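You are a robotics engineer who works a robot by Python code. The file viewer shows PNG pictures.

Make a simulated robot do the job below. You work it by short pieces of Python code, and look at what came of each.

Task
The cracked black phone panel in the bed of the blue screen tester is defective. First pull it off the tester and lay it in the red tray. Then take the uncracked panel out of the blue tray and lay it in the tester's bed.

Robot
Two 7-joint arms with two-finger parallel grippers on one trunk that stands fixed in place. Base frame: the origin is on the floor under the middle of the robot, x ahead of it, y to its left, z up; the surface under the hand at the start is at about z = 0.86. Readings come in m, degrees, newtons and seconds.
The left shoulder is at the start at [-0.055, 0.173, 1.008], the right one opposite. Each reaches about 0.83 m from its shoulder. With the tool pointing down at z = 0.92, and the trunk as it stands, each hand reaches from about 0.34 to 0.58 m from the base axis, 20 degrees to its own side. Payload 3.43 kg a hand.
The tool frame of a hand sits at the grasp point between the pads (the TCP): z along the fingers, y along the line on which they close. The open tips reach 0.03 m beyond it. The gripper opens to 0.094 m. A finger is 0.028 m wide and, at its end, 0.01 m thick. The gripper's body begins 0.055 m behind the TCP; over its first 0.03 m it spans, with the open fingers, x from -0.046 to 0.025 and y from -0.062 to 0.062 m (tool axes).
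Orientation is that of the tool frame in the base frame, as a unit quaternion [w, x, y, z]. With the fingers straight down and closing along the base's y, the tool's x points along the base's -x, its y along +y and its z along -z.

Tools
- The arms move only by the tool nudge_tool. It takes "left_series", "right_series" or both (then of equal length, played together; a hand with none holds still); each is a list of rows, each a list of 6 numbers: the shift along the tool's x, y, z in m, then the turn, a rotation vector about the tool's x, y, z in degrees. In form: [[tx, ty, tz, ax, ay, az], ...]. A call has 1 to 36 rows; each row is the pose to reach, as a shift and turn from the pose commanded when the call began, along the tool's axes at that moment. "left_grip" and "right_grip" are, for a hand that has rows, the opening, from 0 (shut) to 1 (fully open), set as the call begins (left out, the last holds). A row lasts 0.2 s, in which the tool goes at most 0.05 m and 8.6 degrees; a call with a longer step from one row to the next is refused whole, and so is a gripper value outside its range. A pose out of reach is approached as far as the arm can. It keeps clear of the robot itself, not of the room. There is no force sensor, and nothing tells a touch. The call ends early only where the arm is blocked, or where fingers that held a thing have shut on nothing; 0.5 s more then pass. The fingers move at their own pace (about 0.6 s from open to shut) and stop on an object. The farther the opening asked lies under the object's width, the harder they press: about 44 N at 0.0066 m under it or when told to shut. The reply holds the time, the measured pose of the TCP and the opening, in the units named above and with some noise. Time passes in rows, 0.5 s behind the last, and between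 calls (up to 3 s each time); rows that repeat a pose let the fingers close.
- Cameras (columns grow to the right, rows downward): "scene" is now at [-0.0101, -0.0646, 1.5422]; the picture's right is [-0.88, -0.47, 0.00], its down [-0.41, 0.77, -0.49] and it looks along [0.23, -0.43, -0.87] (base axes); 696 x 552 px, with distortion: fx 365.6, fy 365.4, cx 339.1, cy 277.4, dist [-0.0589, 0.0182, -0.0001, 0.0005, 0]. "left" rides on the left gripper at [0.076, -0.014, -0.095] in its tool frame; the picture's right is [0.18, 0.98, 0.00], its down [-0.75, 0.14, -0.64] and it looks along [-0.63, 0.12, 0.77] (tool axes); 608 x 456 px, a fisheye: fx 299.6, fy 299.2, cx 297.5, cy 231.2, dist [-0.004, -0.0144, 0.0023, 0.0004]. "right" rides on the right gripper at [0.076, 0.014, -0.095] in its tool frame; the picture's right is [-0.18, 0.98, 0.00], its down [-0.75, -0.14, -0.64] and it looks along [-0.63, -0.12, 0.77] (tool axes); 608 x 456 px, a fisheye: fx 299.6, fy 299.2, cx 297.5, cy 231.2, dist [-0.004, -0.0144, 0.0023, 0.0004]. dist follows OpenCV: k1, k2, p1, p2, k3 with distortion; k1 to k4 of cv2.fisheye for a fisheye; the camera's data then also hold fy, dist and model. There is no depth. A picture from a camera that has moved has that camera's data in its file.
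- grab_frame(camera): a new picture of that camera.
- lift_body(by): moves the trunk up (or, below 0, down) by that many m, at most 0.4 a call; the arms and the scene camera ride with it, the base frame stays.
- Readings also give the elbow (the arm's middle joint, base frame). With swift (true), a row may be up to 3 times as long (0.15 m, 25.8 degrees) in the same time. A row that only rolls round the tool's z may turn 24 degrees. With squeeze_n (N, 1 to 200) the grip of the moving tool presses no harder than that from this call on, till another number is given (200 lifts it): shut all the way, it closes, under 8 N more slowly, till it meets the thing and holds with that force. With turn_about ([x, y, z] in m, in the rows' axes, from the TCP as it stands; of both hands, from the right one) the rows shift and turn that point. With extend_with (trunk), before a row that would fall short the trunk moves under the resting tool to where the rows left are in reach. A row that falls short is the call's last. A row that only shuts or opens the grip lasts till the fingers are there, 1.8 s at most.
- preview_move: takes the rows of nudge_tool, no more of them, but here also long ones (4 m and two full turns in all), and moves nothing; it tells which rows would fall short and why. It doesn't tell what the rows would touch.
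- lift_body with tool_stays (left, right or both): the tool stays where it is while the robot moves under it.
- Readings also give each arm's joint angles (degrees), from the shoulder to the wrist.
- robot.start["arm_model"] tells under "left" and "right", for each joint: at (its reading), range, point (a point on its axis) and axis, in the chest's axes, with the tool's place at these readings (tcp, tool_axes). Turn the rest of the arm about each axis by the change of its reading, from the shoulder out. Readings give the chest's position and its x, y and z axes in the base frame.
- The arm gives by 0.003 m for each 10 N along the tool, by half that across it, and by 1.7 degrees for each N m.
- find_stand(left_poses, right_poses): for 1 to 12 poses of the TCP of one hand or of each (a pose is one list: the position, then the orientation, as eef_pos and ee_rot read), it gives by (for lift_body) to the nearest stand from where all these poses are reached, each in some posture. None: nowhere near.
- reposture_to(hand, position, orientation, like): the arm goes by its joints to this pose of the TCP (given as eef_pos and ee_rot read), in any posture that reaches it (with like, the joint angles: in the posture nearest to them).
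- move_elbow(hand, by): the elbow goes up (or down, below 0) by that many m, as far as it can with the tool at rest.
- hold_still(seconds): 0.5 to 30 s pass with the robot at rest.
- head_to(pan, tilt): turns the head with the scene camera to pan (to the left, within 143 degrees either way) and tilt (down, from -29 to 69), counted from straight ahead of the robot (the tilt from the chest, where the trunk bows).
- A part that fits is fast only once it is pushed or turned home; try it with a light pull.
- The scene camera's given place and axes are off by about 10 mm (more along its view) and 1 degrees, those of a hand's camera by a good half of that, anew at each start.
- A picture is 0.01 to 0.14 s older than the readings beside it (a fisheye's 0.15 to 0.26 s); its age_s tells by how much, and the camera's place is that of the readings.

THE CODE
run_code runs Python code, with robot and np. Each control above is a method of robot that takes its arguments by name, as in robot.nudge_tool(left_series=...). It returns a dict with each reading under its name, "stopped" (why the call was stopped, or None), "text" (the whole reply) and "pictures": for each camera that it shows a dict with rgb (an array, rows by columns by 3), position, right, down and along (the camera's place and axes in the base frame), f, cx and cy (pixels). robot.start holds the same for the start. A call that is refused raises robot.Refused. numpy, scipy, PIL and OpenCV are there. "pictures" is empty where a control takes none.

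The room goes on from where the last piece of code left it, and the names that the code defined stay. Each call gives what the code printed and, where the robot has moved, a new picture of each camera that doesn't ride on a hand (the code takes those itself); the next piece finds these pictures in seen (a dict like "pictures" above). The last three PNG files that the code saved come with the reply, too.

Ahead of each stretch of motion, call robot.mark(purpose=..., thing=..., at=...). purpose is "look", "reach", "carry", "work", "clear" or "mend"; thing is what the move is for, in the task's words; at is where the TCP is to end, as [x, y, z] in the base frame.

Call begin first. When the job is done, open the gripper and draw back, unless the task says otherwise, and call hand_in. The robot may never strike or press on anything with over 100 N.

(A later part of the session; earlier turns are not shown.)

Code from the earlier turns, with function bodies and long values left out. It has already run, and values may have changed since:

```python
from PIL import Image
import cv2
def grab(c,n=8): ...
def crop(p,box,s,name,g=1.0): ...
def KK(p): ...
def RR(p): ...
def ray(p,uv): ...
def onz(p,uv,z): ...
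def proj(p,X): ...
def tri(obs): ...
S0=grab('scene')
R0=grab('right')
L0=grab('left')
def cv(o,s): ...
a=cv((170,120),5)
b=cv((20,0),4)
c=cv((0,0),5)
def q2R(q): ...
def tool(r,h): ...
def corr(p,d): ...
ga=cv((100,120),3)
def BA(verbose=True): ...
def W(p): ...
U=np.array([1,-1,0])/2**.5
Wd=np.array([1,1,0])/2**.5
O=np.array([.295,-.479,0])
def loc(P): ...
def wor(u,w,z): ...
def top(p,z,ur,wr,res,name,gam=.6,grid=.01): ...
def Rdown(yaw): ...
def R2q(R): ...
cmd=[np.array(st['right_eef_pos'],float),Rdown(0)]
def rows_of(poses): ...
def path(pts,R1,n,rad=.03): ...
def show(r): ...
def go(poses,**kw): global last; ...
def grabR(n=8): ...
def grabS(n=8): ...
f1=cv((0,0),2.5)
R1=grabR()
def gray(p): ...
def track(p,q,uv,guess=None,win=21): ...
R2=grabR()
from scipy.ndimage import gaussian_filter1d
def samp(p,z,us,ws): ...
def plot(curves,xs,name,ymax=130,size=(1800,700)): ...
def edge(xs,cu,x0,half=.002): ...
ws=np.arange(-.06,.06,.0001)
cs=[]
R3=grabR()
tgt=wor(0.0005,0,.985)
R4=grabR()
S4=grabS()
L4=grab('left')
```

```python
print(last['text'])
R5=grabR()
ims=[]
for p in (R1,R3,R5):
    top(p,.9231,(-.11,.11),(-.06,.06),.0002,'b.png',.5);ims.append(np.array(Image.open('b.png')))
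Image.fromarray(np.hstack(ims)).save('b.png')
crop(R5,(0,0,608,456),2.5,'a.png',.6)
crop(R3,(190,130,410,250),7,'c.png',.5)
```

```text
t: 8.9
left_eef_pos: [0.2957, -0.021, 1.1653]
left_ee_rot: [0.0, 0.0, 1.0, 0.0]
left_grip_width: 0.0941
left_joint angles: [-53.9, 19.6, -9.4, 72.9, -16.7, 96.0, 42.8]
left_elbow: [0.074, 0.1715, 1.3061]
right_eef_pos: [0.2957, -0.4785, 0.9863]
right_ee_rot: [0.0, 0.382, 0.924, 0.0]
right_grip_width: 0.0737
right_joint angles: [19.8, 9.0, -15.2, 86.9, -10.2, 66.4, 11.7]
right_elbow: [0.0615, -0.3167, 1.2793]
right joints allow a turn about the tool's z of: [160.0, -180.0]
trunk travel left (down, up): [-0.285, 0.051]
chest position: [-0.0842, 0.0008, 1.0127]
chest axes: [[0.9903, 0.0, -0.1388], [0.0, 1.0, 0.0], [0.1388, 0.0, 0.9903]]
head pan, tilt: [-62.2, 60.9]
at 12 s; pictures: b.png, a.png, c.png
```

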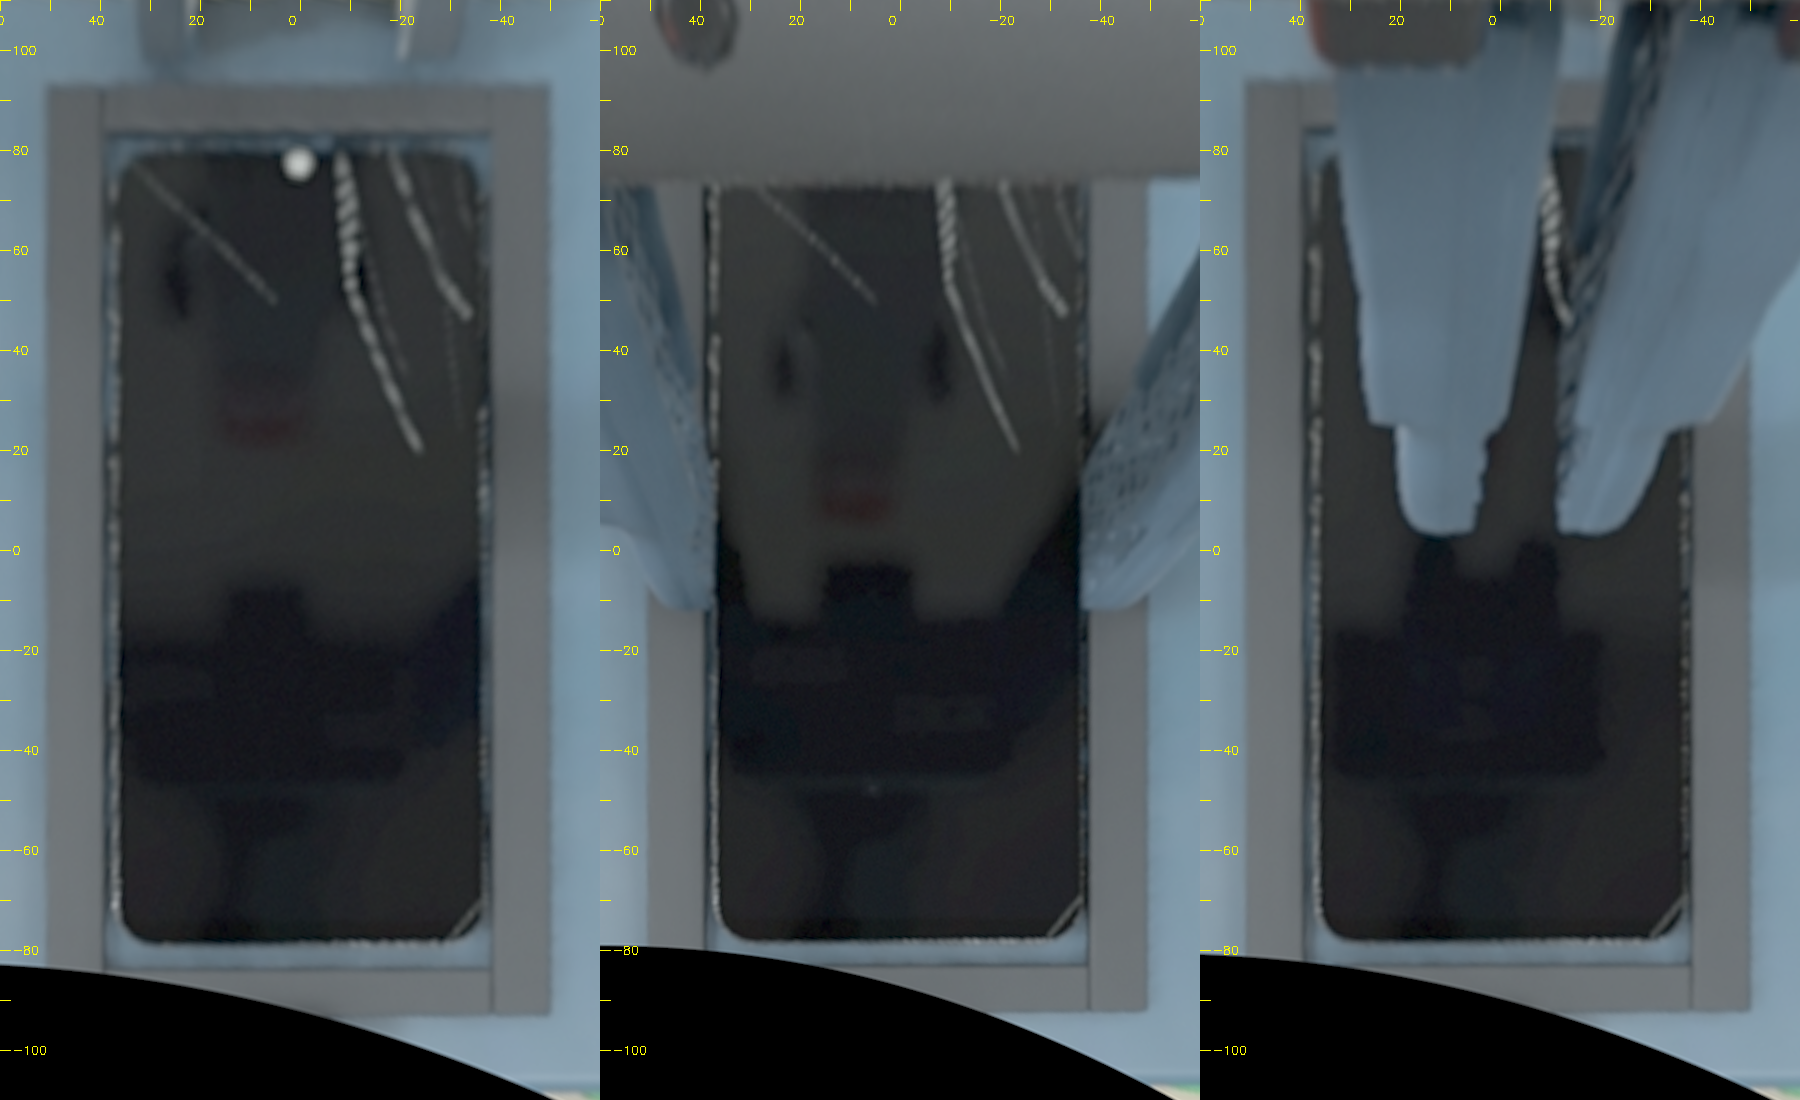

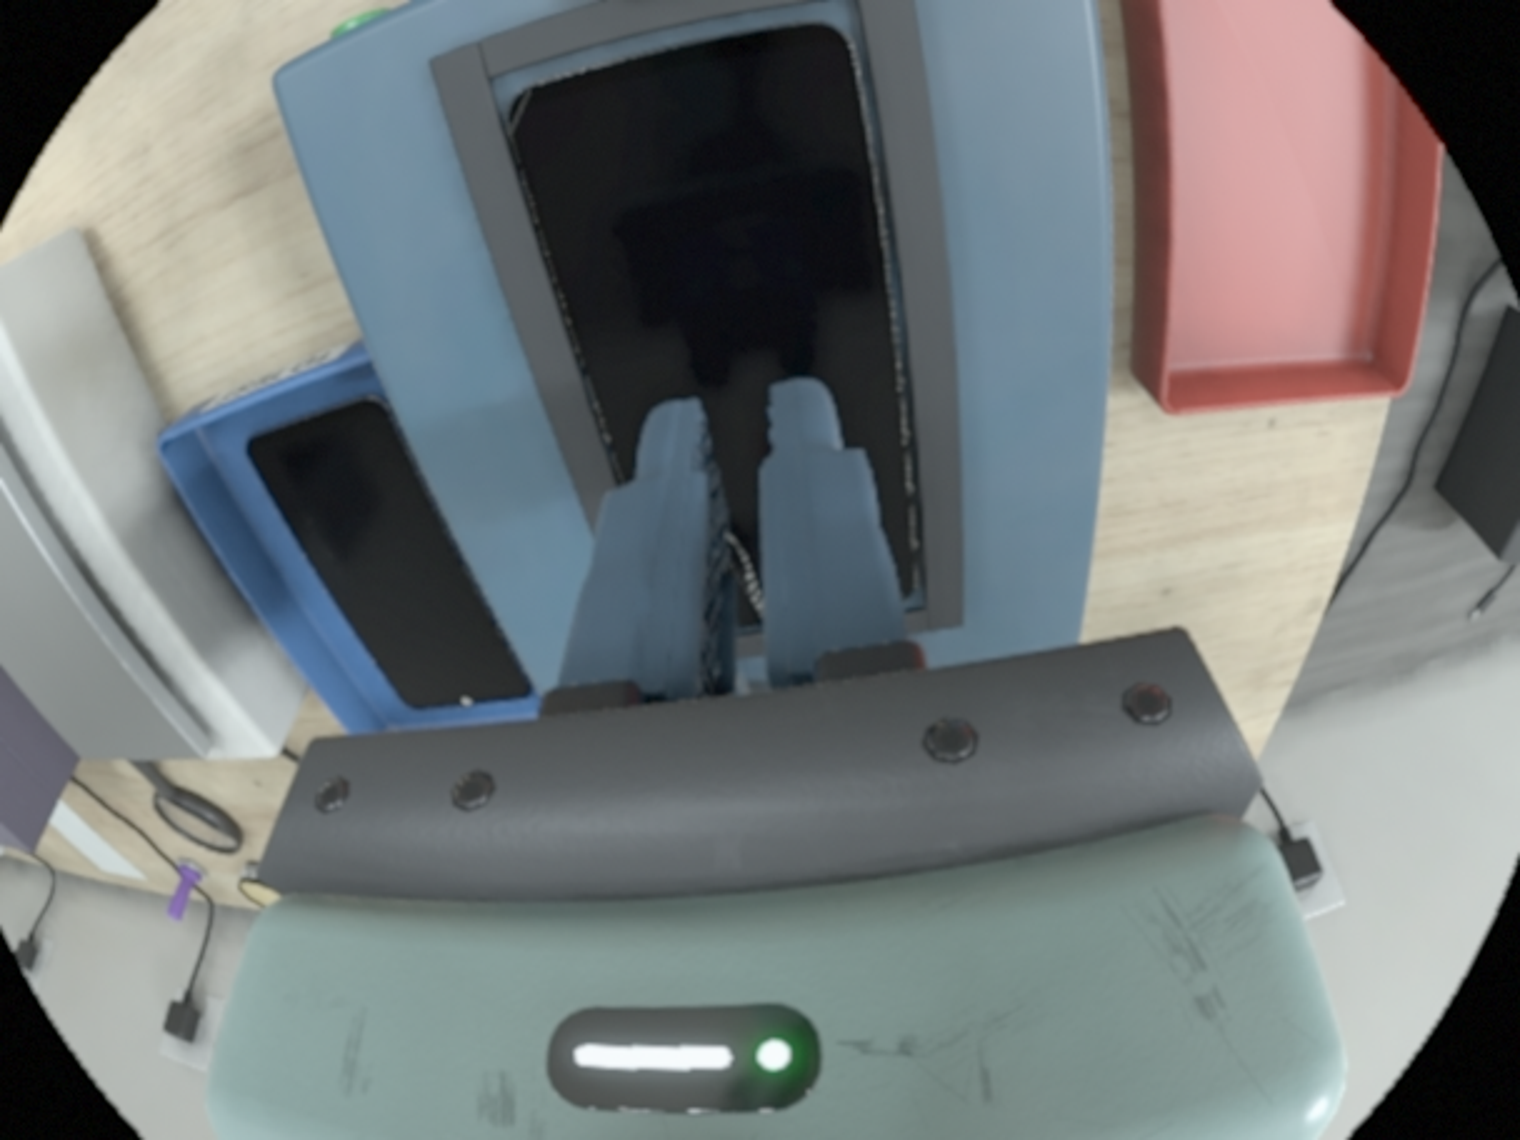

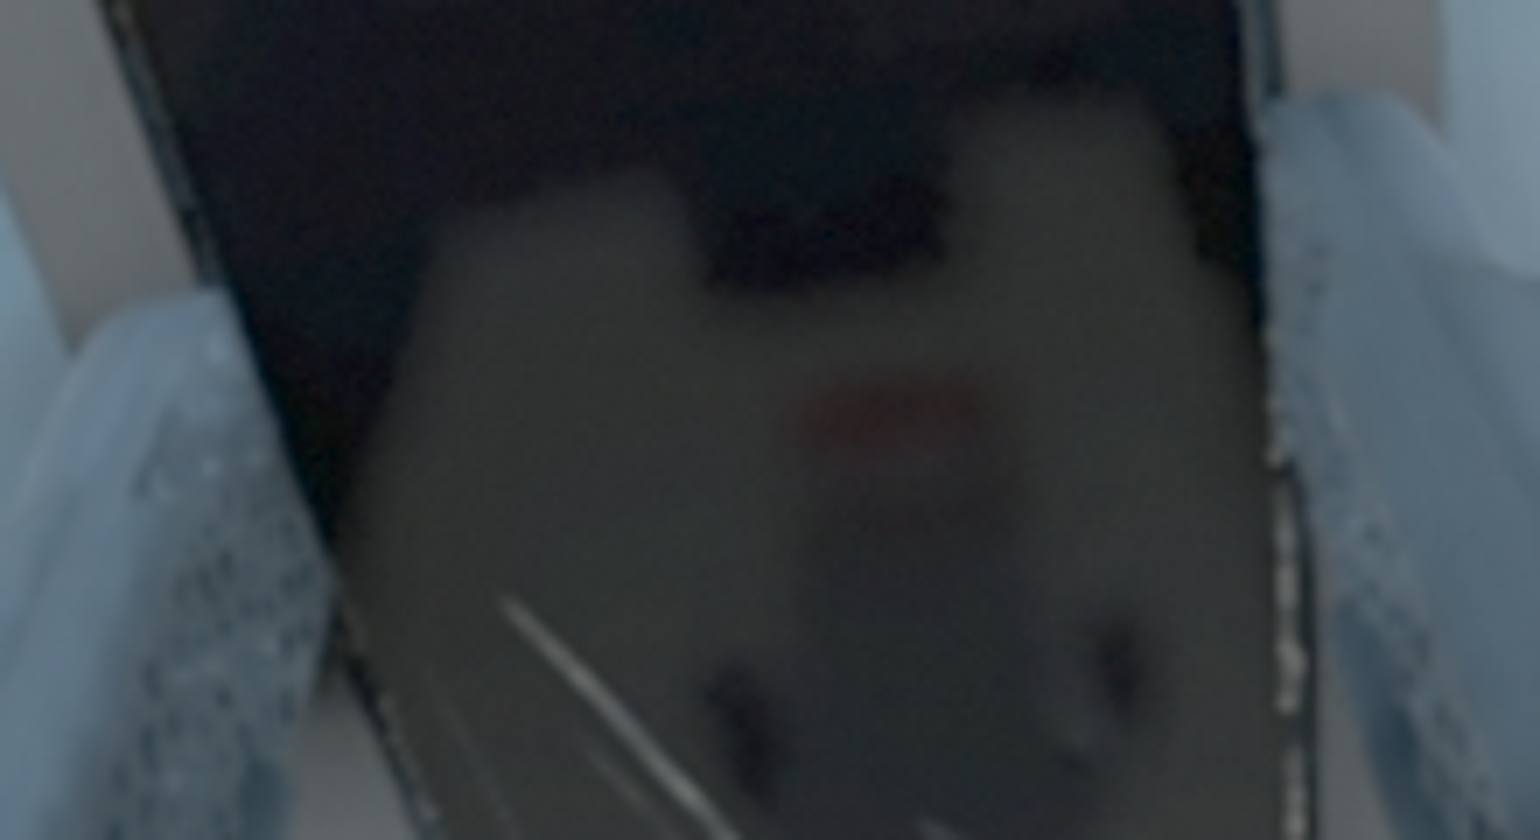

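```python
d=np.clip(128+6*(R4['rgb']-R5['rgb']),0,255)
crop({'rgb':d},(0,0,608,456),2.5,'a.png')
d=np.clip(128+4*(L4['rgb']*L0['rgb'].mean()/L4['rgb'].mean()-L0['rgb']),0,255)
crop({'rgb':d},(0,0,220,220),5,'b.png')
crop(S4,(230,130,380,300),7,'c.png',.6)
print(robot.grab_frame(camera='right')['taken'])
```

```text
at 12 s; pictures: a.png, b.png, c.png
```

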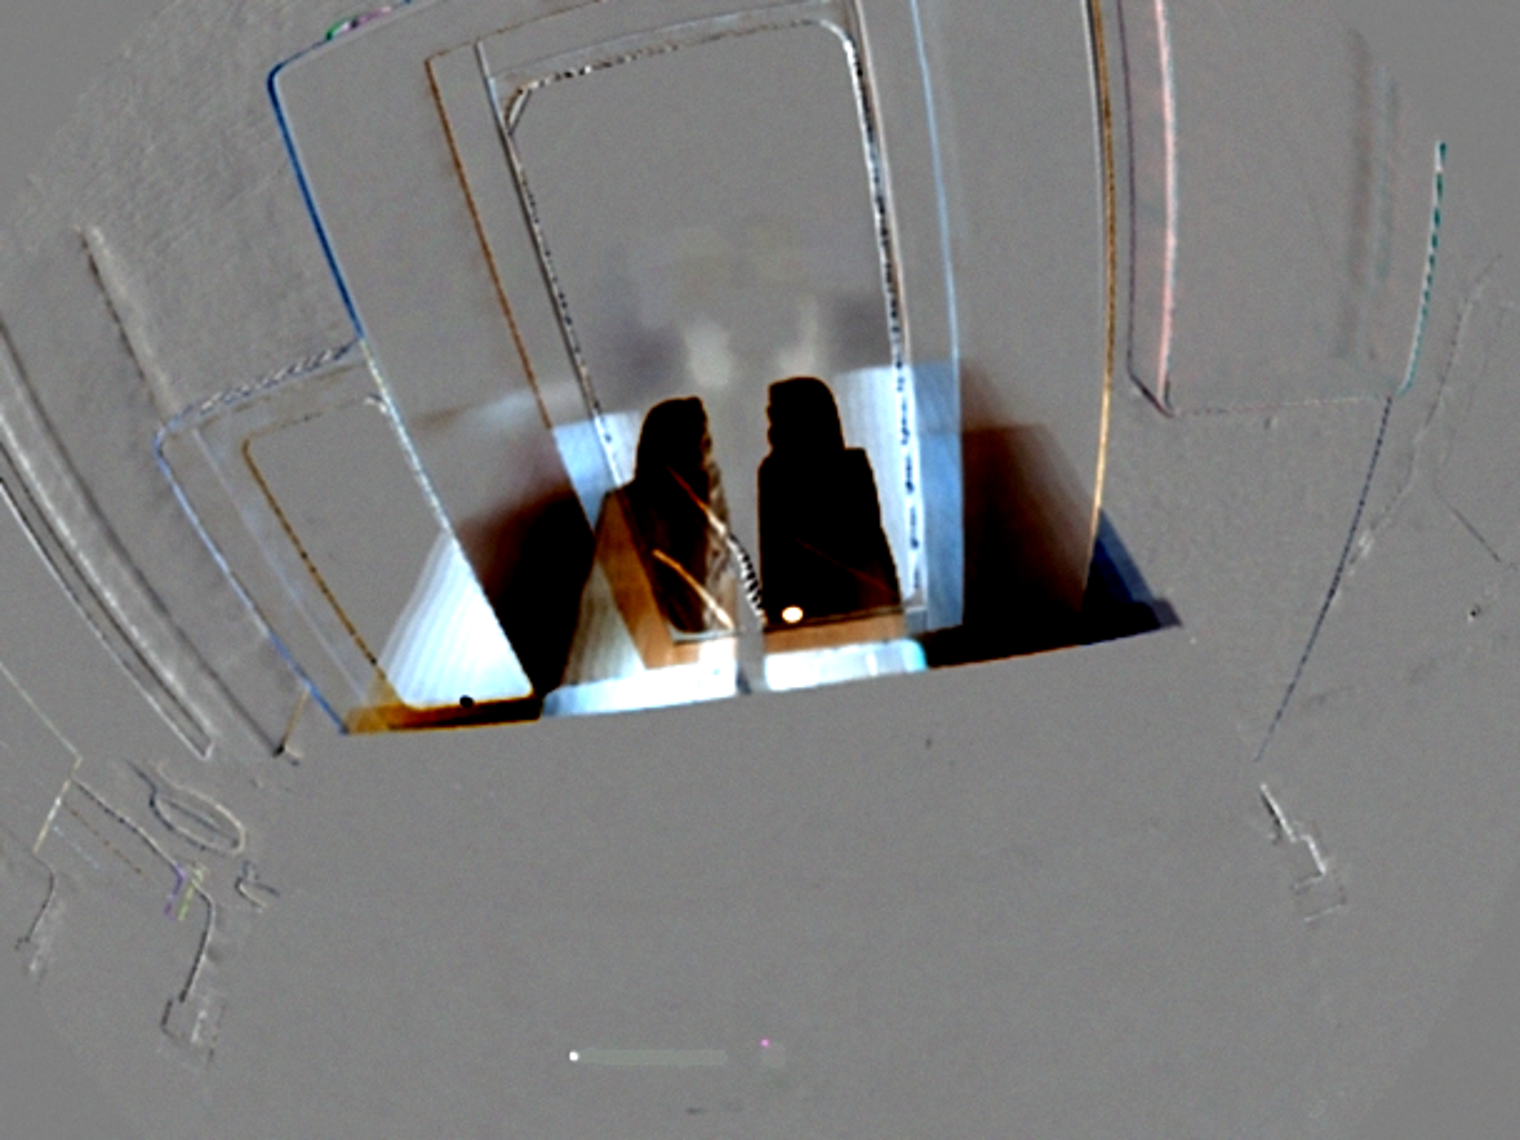

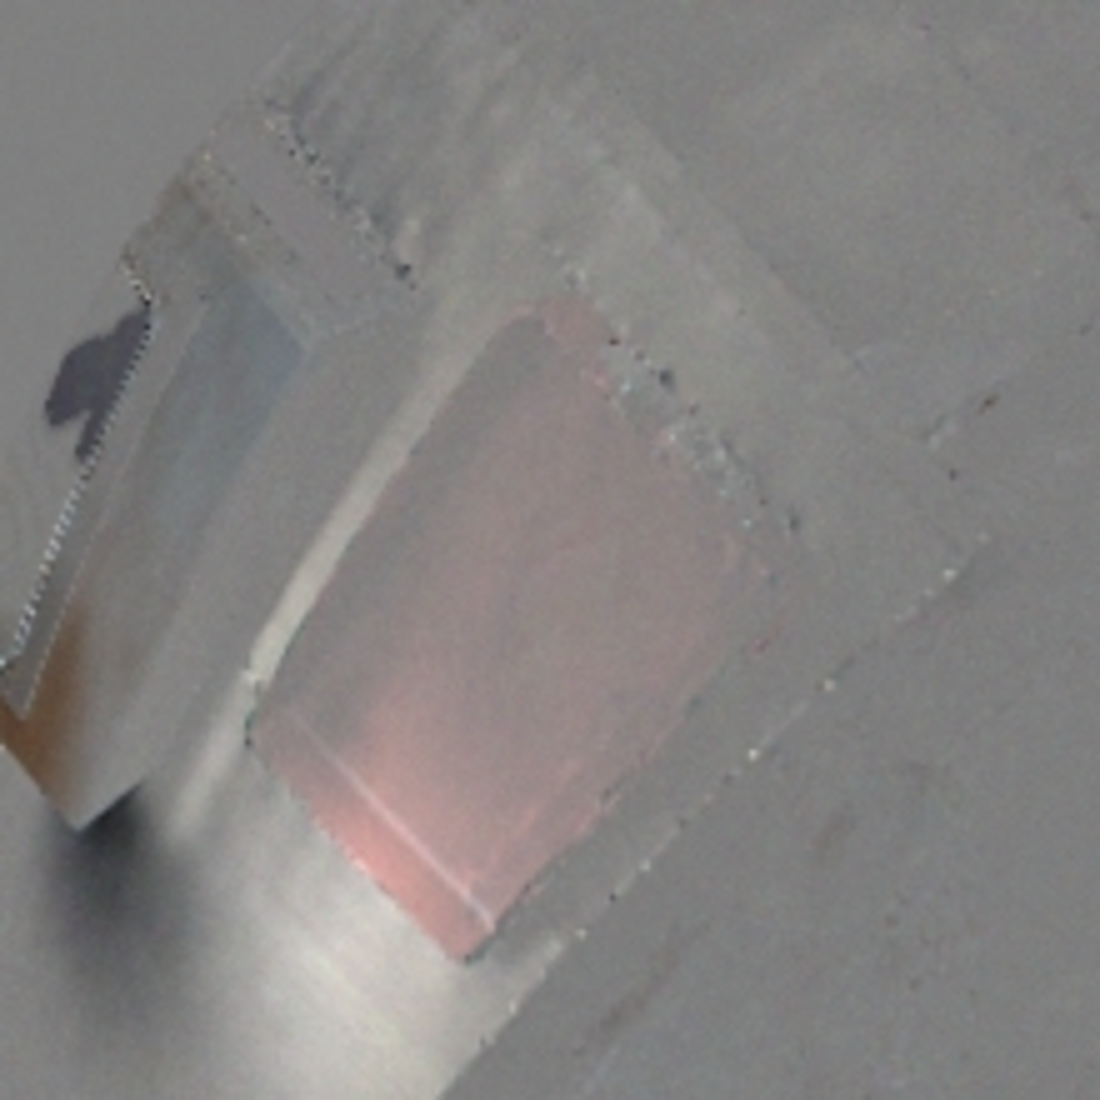

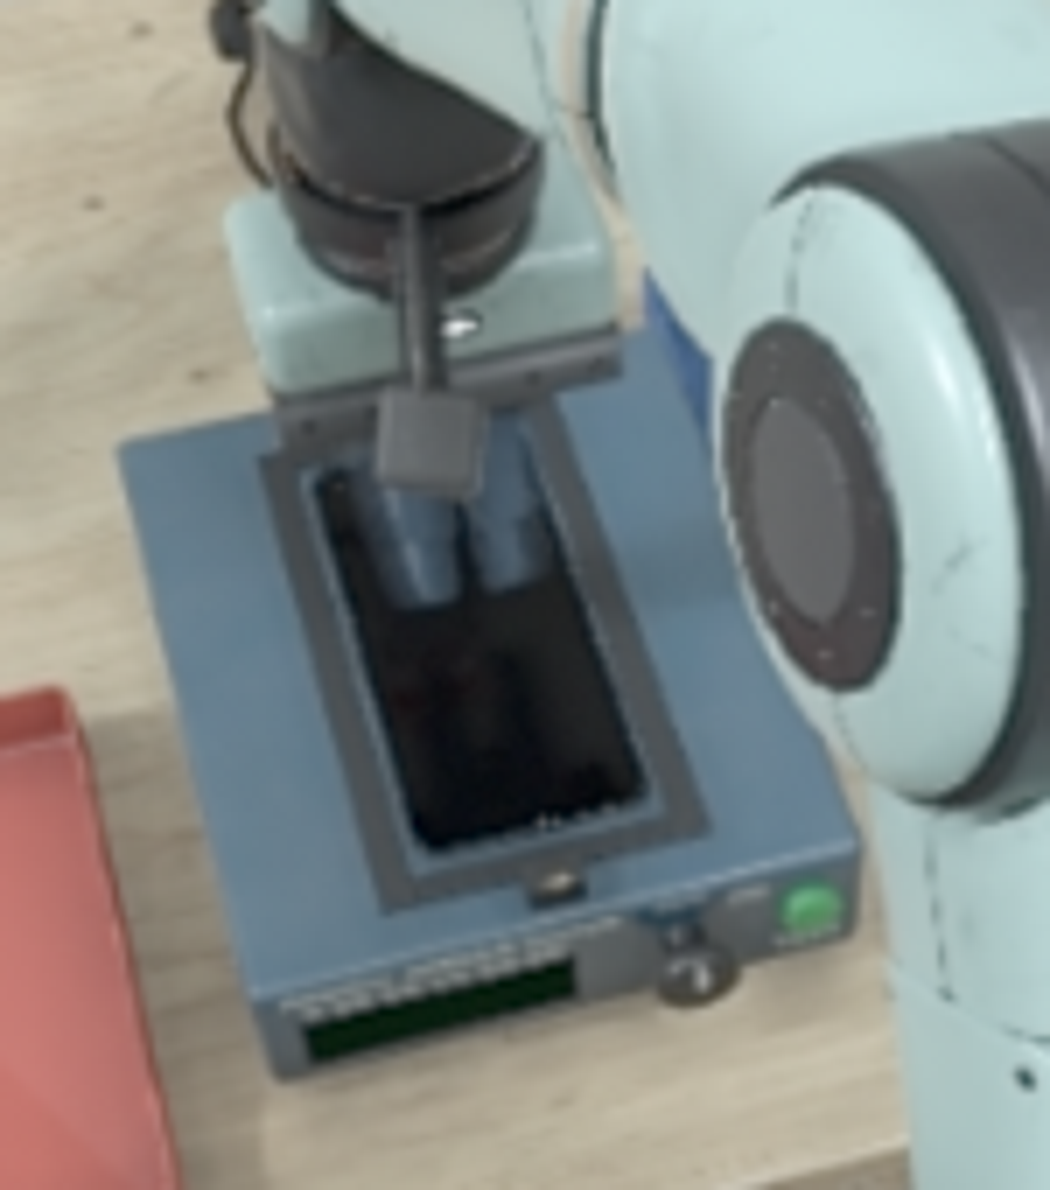

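```python
xs=np.arange(130,260)
plot([R3['rgb'][262,xs,2],R4['rgb'][262,xs,2],R5['rgb'][262,xs,2],R2['rgb'][262,xs,2]],xs/1000,'a.png',ymax=110)
# panel top height by the crack marks in three views
from scipy.optimize import minimize
for z in (.921,.923,.925,.927,.929):
    out=[]
    for p in (R0,R1,R2):
        us=np.arange(.06,.095,.0001);w2=np.arange(-.006,.005,.0001)
        im=samp(p,z,us,w2).mean(2);m=np.clip(im-.6*im.max(),0,None);ud=(m.sum(1)*us).sum()/m.sum()
        us=np.arange(-.095,-.06,.0001);cu=samp(p,z,us,np.arange(.012,.026,.0005)).mean(1)[:,1]
        uf=edge(us,cu,-.078,.003);out.append((round(ud*1000,2),round(uf*1000,2),round((ud-uf)*1000,2)))
    print(z,np.array(out).ravel())
crop(R5,(240,140,360,220),10,'b.png',.6)
```

```text
0.921 [ 79.53 -77.64 157.17  79.03 -79.11 158.14  81.19 -78.86 160.05]
0.923 [ 78.09 -77.95 156.04  77.38 -79.05 156.43  78.96 -78.78 157.75]
0.925 [ 76.66 -78.25 154.91  75.73 -78.99 154.72  76.74 -78.71 155.45]
0.927 [ 75.22 -78.55 153.78  74.08 -78.93 153.01  74.51 -78.64 153.15]
0.929 [ 73.79 -78.85 152.64  72.43 -78.87 151.3   72.29 -78.56 150.85]
at 12 s; pictures: a.png, b.png
```

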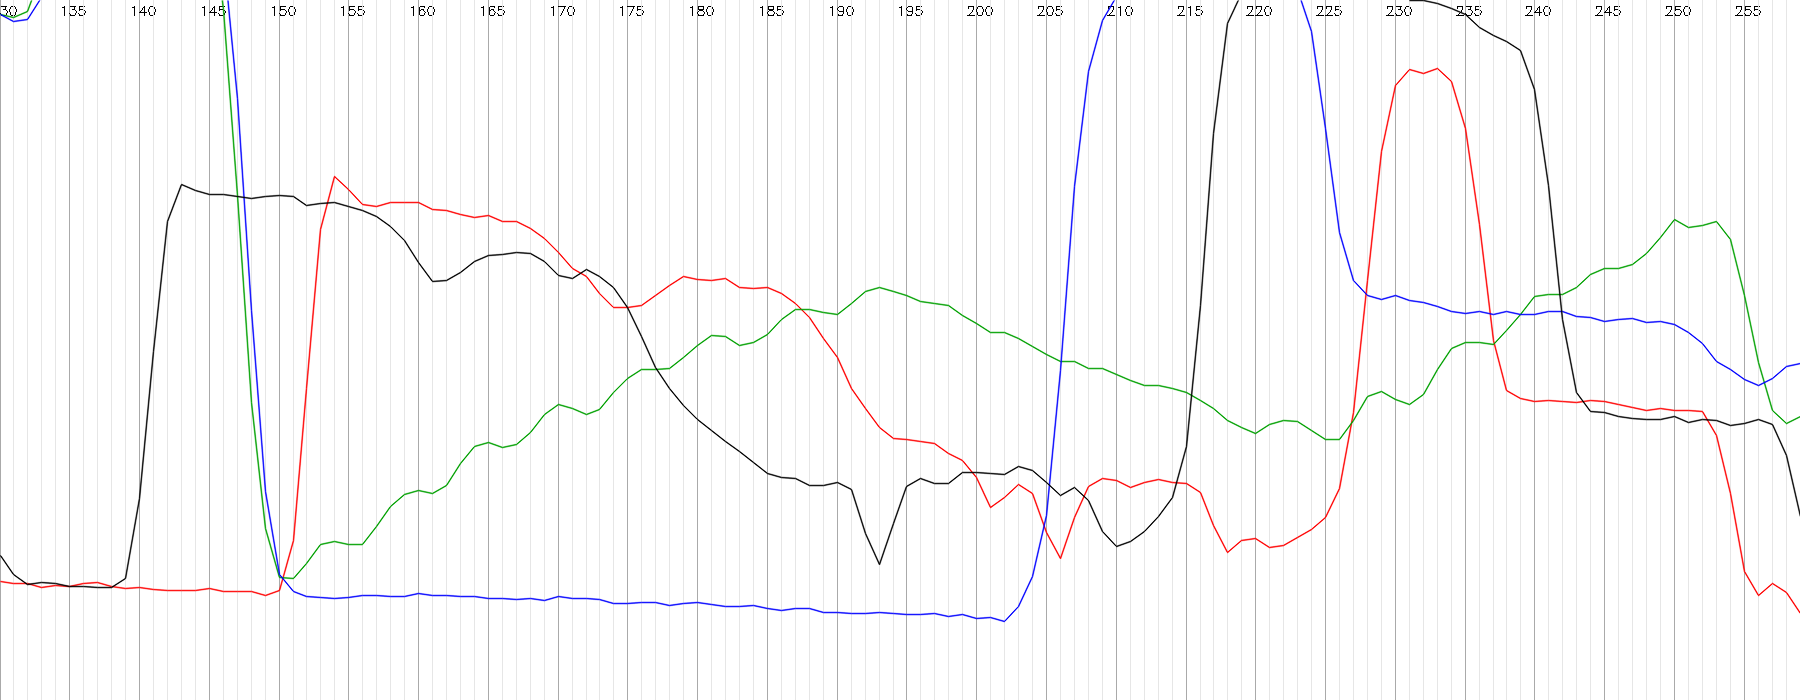

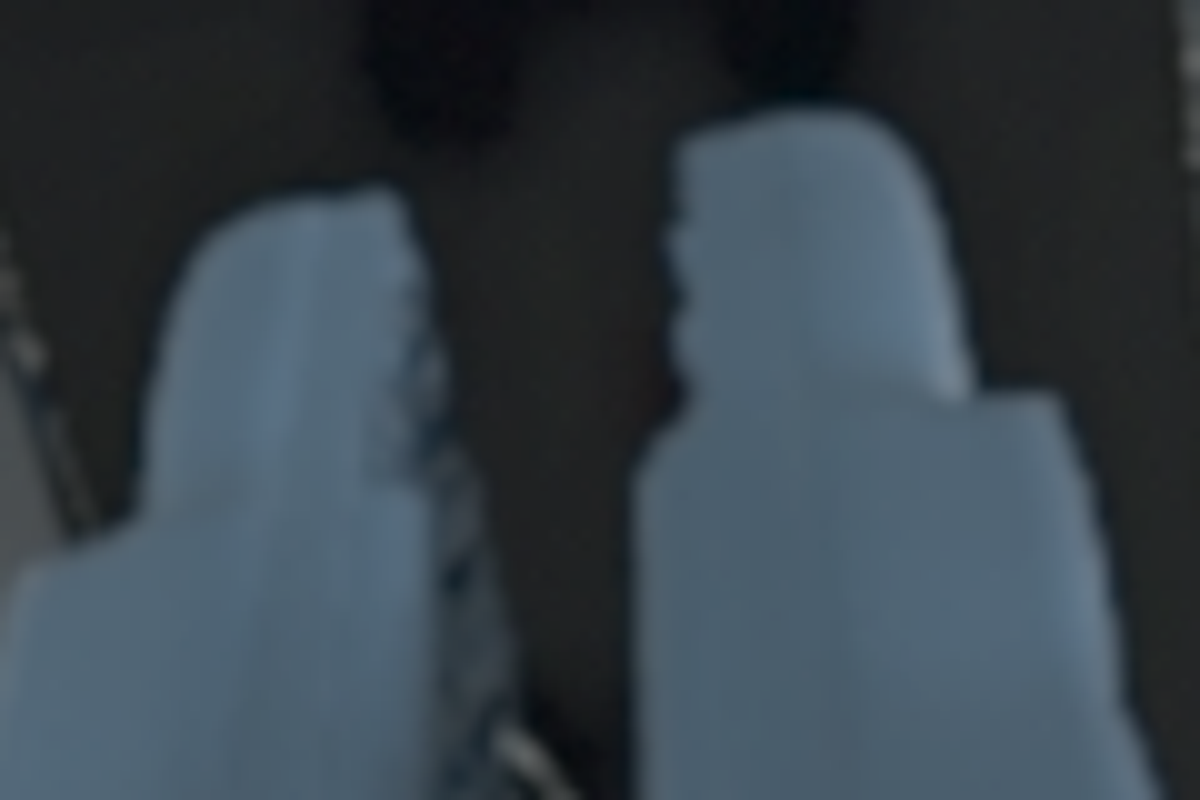

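```python
tgt=wor(0.0005,0,.9505)
robot.mark(purpose='mend',thing='cracked black phone panel',at=list(tgt))
r=go(path([wor(0.0005,0,.964)],Rdown(-44.9),4),right_grip=.88,squeeze_n=200)
if r['right_grip_width']>.08:
    r=go(path([tgt],Rdown(-44.9),5))
    R6=grabR();print(loc(R6['tool'][0]))
    def camh(p):
        cu=samp(p,.9231,np.arange(-.065,-.03,.0005),ws).mean(0)
        e=np.array([edge(ws,cu[:,1],x,.003) for x in (-.051,.051)]);c=loc(W(p)['position']);k=.10148/(e[1]-e[0])
        return round((c[2]-.9231)*k*1000,2),round((e.mean()-c[1])*k*1000,2)
    print([camh(p) for p in (R1,R2,R3,R5,R6)])
    crop(R6,(0,0,608,456),2.5,'a.png',.6)
```

```text
stopped None loc [-0.0007 -0.0004  0.9641] cmd [ 0.0005 -0.      0.964 ] rot err [0.04 0.11 0.02] grip 0.083 q [20.4, 10.2, -15.5, 89.1, -9.7, 63.0, 11.3] elbow [0.0633, -0.318, 1.2713] chest [-0.0842, 0.0008, 1.0127]
stopped None loc [0.0006 0.0003 0.9529] cmd [ 0.0005 -0.      0.9505] rot err [0.   0.   0.02] grip 0.083 q [20.7, 11.1, -15.6, 90.1, -9.5, 61.1, 11.1] elbow [0.067, -0.3199, 1.2718] chest [-0.0844, 0.0012, 1.0128]
[0.0015 0.0006 0.9523]
[(np.float64(182.92), np.float64(-14.55)), (np.float64(137.12), np.float64(-13.49)), (np.float64(131.46), np.float64(-14.46)), (np.float64(163.48), np.float64(-14.5)), (np.float64(132.22), np.float64(-14.5))]
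at 14 s; pictures: scene, a.png
```

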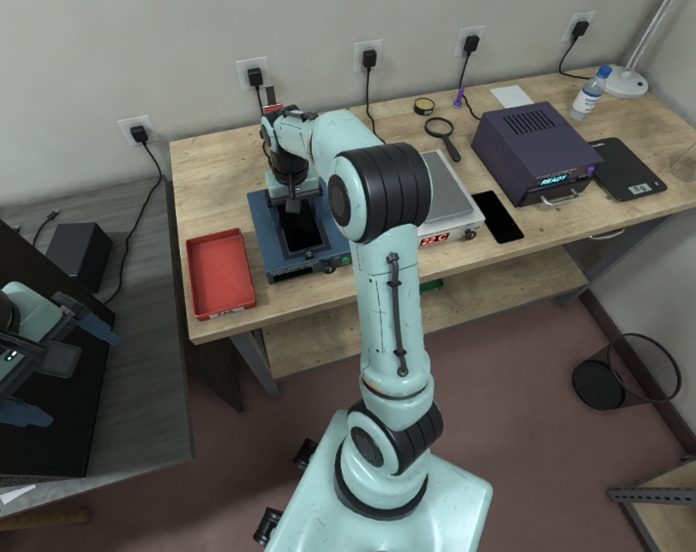

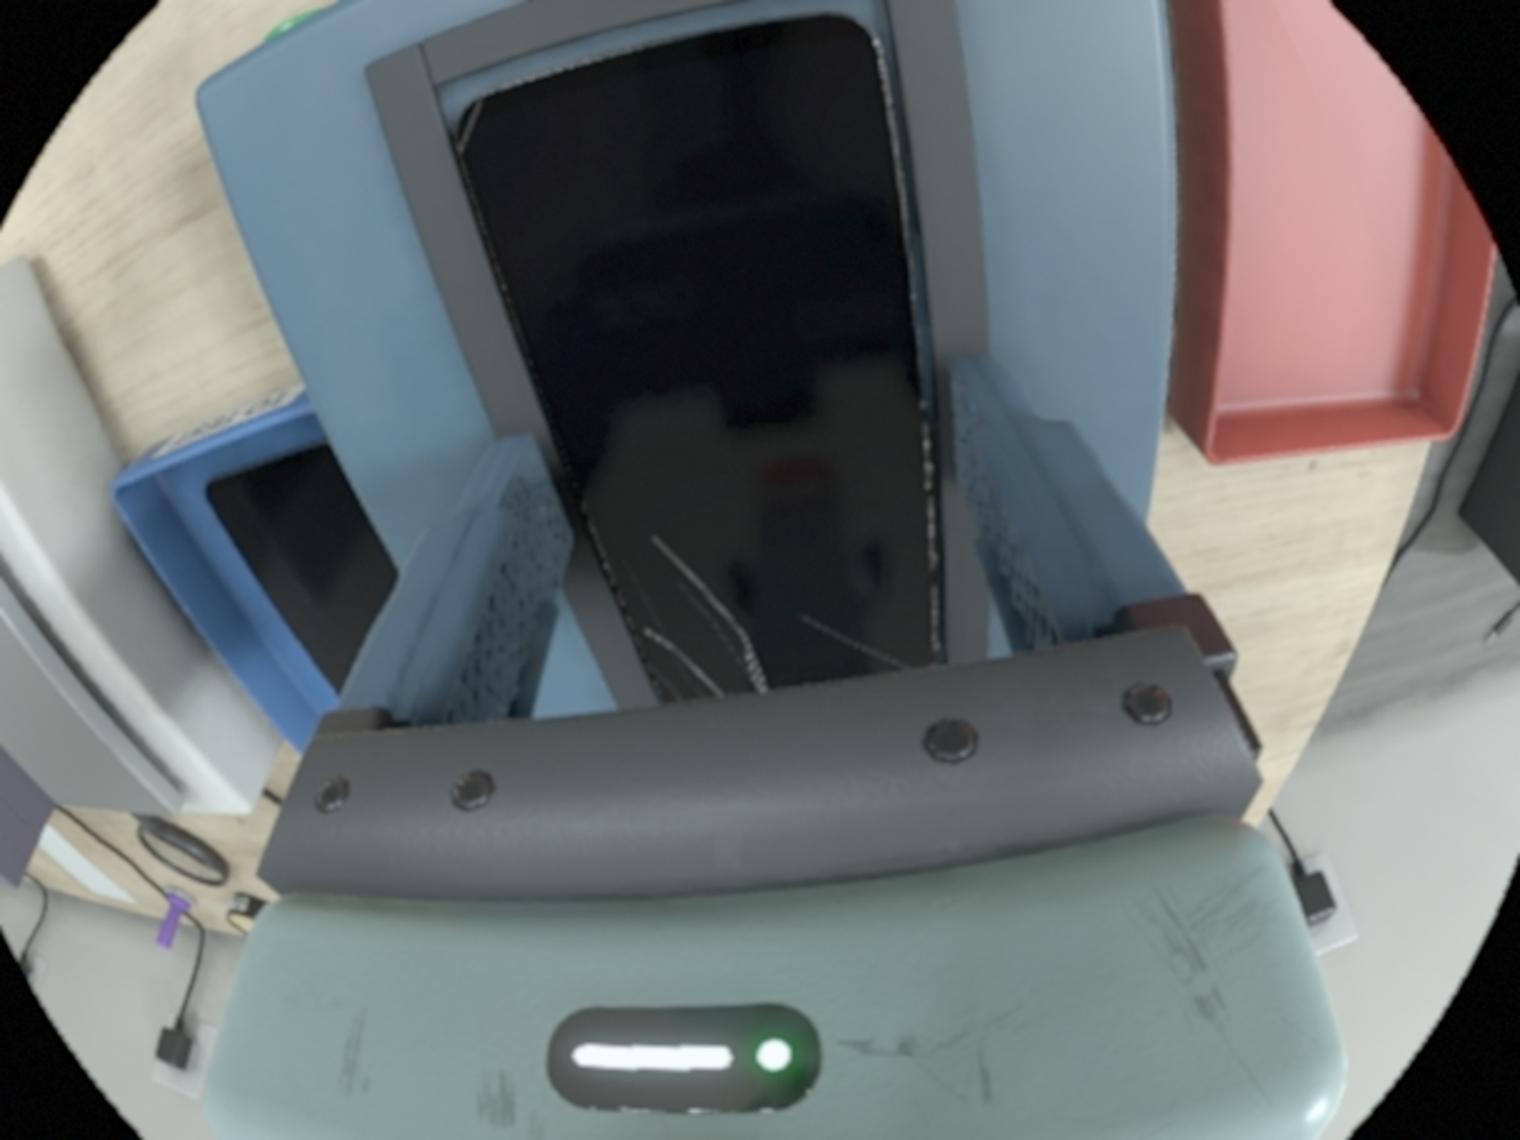

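```python
r=go([(cmd[0].copy(),cmd[1].copy())],right_grip=.715)
R7=grabR(2);print(camh(R7))
tgt=wor(0.0005,0,.968)
robot.mark(purpose='work',thing='cracked black phone panel',at=list(tgt))
if r['right_grip_width']>.07:
    r=go(path([tgt],Rdown(-44.9),7))
R8=grabR(2);print(camh(R8))
crop(R7,(0,0,608,456),2,'a.png',.6);crop(R8,(0,0,608,456),2,'b.png',.6)
L8=grab('left',2);crop(L8,(0,30,70,160),8,'c.png',.6)
```

```text
stopped None loc [0.0009 0.0004 0.9529] cmd [ 0.0005 -0.      0.9505] rot err [0.   0.   0.02] grip 0.0731 q [20.7, 11.1, -15.6, 90.0, -9.5, 61.1, 11.1] elbow [0.067, -0.3199, 1.2718] chest [-0.0844, 0.0011, 1.0127]
(np.float64(131.27), np.float64(-14.62))
stopped None loc [0.0006 0.0011 0.9676] cmd [ 0.0005 -0.      0.968 ] rot err [ 0.02 -0.26  0.02] grip 0.0731 q [20.3, 9.9, -15.5, 89.0, -9.9, 63.3, 11.4] elbow [0.0643, -0.3173, 1.2738] chest [-0.0842, 0.0008, 1.0127]
(np.float64(144.28), np.float64(-14.15))
at 16 s; pictures: scene, a.png, b.png, c.png
```

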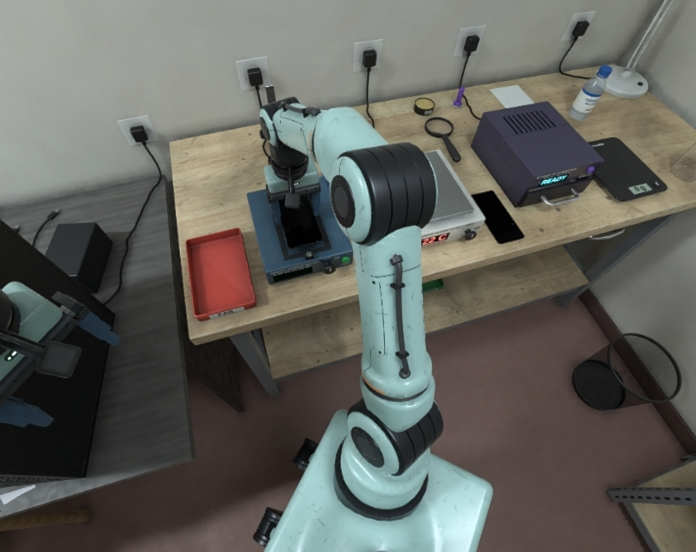

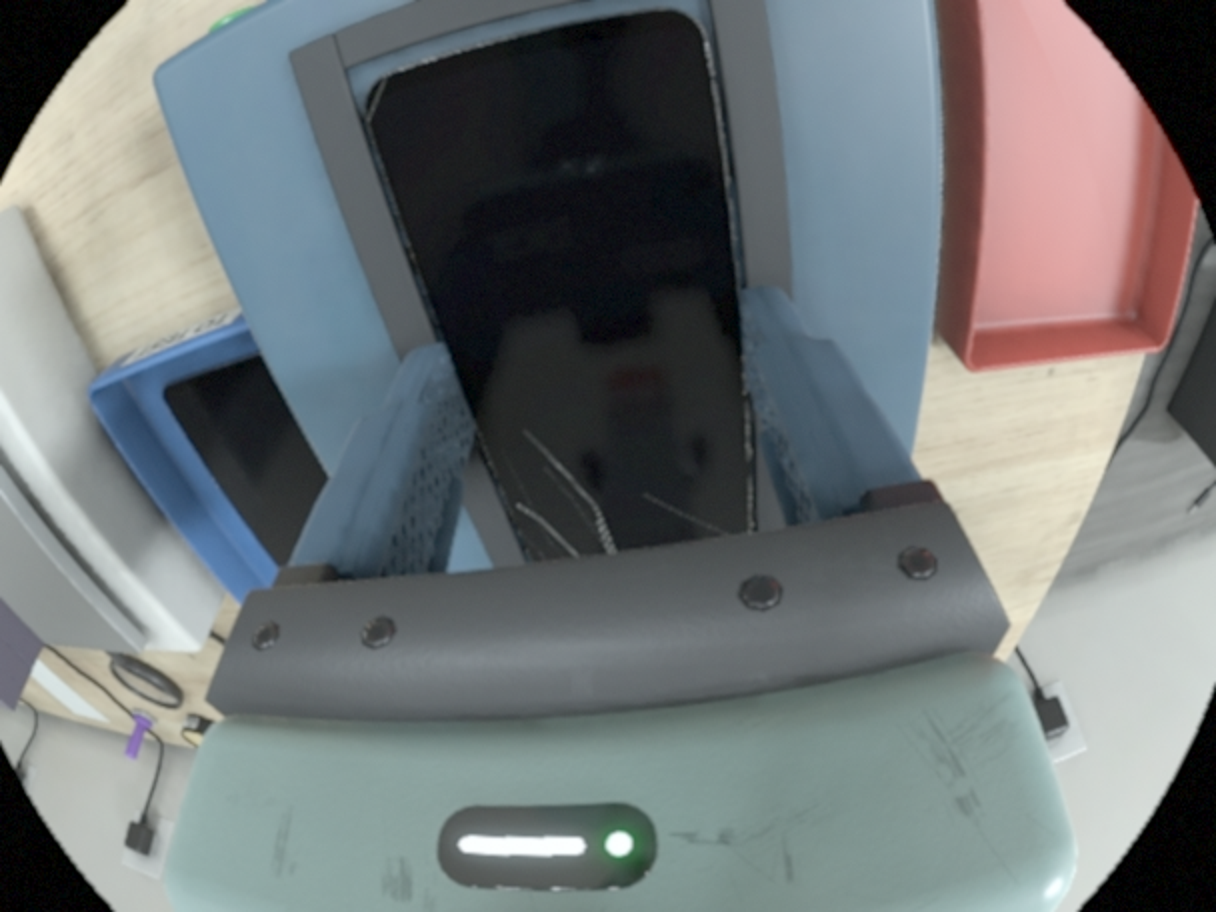

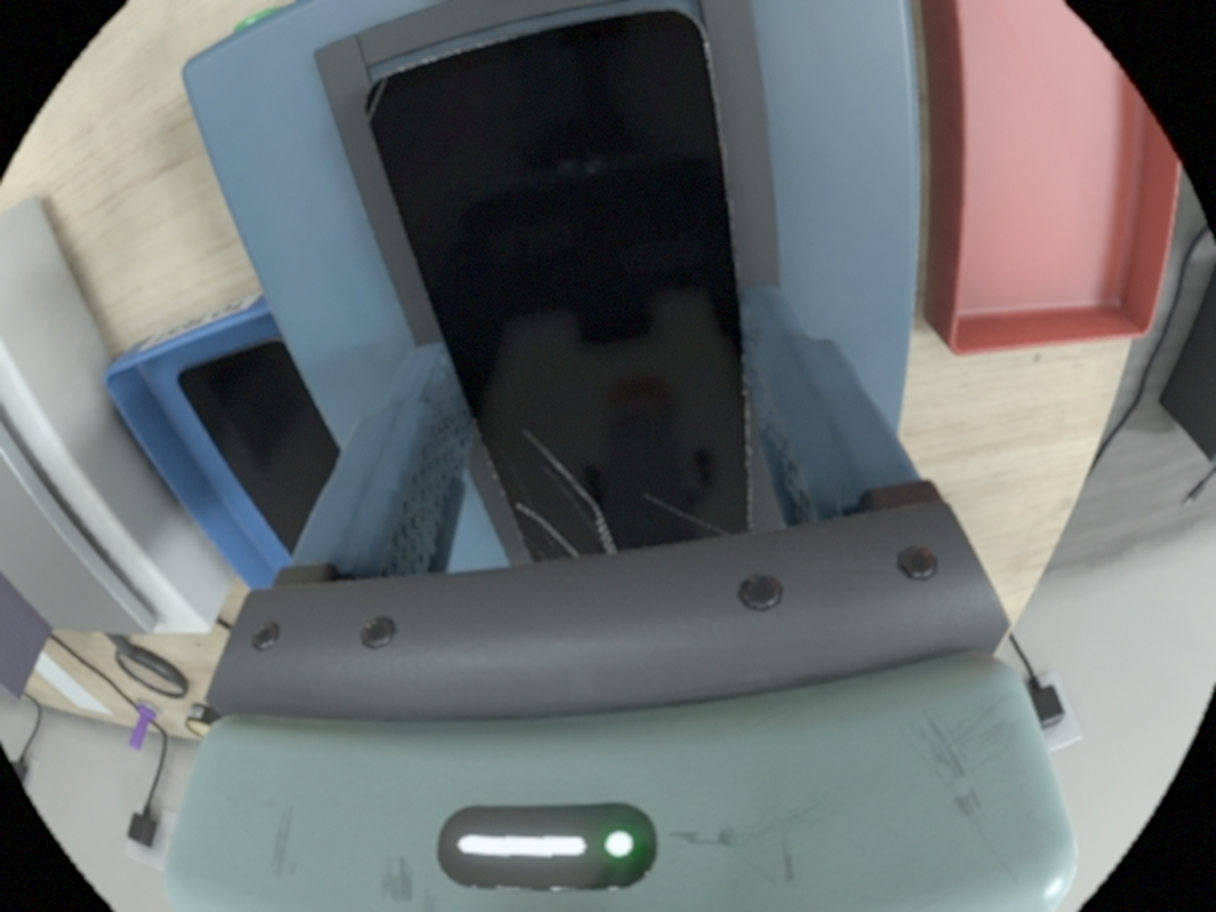

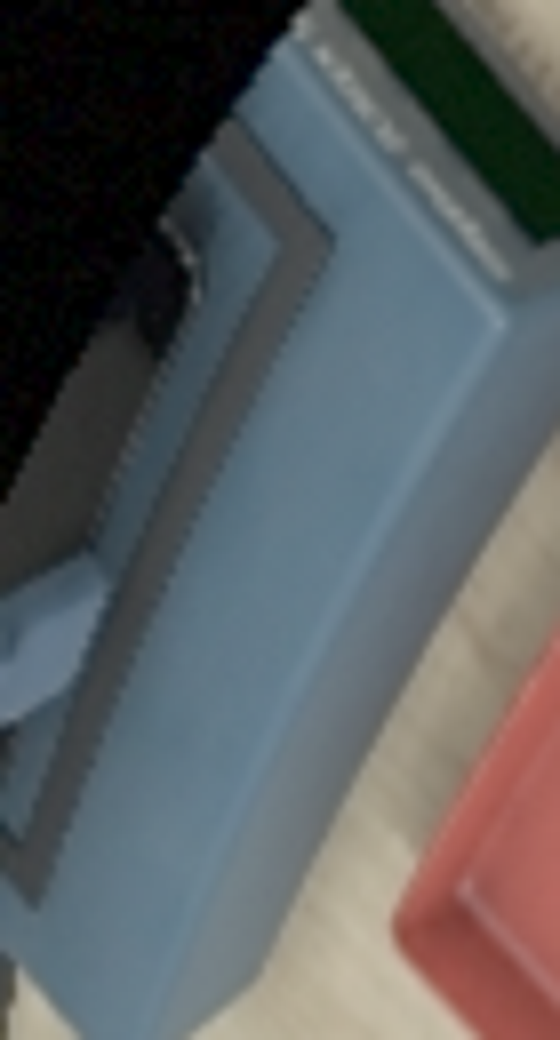

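```python
for nm,obs in {'floor_br':[(R3,f1(1222,412)),(L0,c(290,706)),(S0,a(350,578))],'floor_bl':[(R3,f1(1415,398)),(L0,c(487,917)),(S0,a(105,630))],
 'rim_br':[(R3,f1(1208,464)),(L0,c(246,733)),(S0,a(346,540))],
 'speck2':[(R3,f1(1314,467)),(R0,b(1187,851)),(S0,a(197,569))],
 'speck':[(R5,f1(1166,592)),(R0,ga(491,354)),(L0,c(245,928))]}.items():
    P,e=tri([(W(p),u) for p,u in obs]);print(nm,loc(P),e)
ims=[]
for p in (R0,R3,L0,S0):
    top(p,.886,(-.18,.08),(.11,.28),.0004,'b.png',.7);ims.append(np.array(Image.open('b.png')))
Image.fromarray(np.hstack(ims)).save('a.png')
ims=[]
for p in (R0,R5,R1):
    top(p,.867,(-.04,.21),(-.26,-.09),.0003,'b.png',.6);ims.append(np.array(Image.open('b.png')))
Image.fromarray(np.hstack(ims)).save('b.png')
```

```text
floor_br [0.0341 0.1364 0.8761] [array([-3. , -2.5]), array([-1.3,  0.2]), array([-1.5,  0.2])]
floor_bl [0.0447 0.2465 0.8652] [array([0.4, 0.7]), array([0. , 0.7]), array([0.7, 0.5])]
rim_br [0.0483 0.1308 0.885 ] [array([-0.5, -0.3]), array([-0.3,  0.2]), array([-0.2,  0.2])]
speck2 [0.0765 0.2038 0.8568] [array([-0.2,  0.1]), array([0.3, 0.2]), array([ 0.1, -0. ])]
speck [0.1588 0.1635 0.8594] [array([-0.2, -0.4]), array([0. , 0.2]), array([-0.1,  0.1])]
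at 16 s; pictures: a.png, b.png
```

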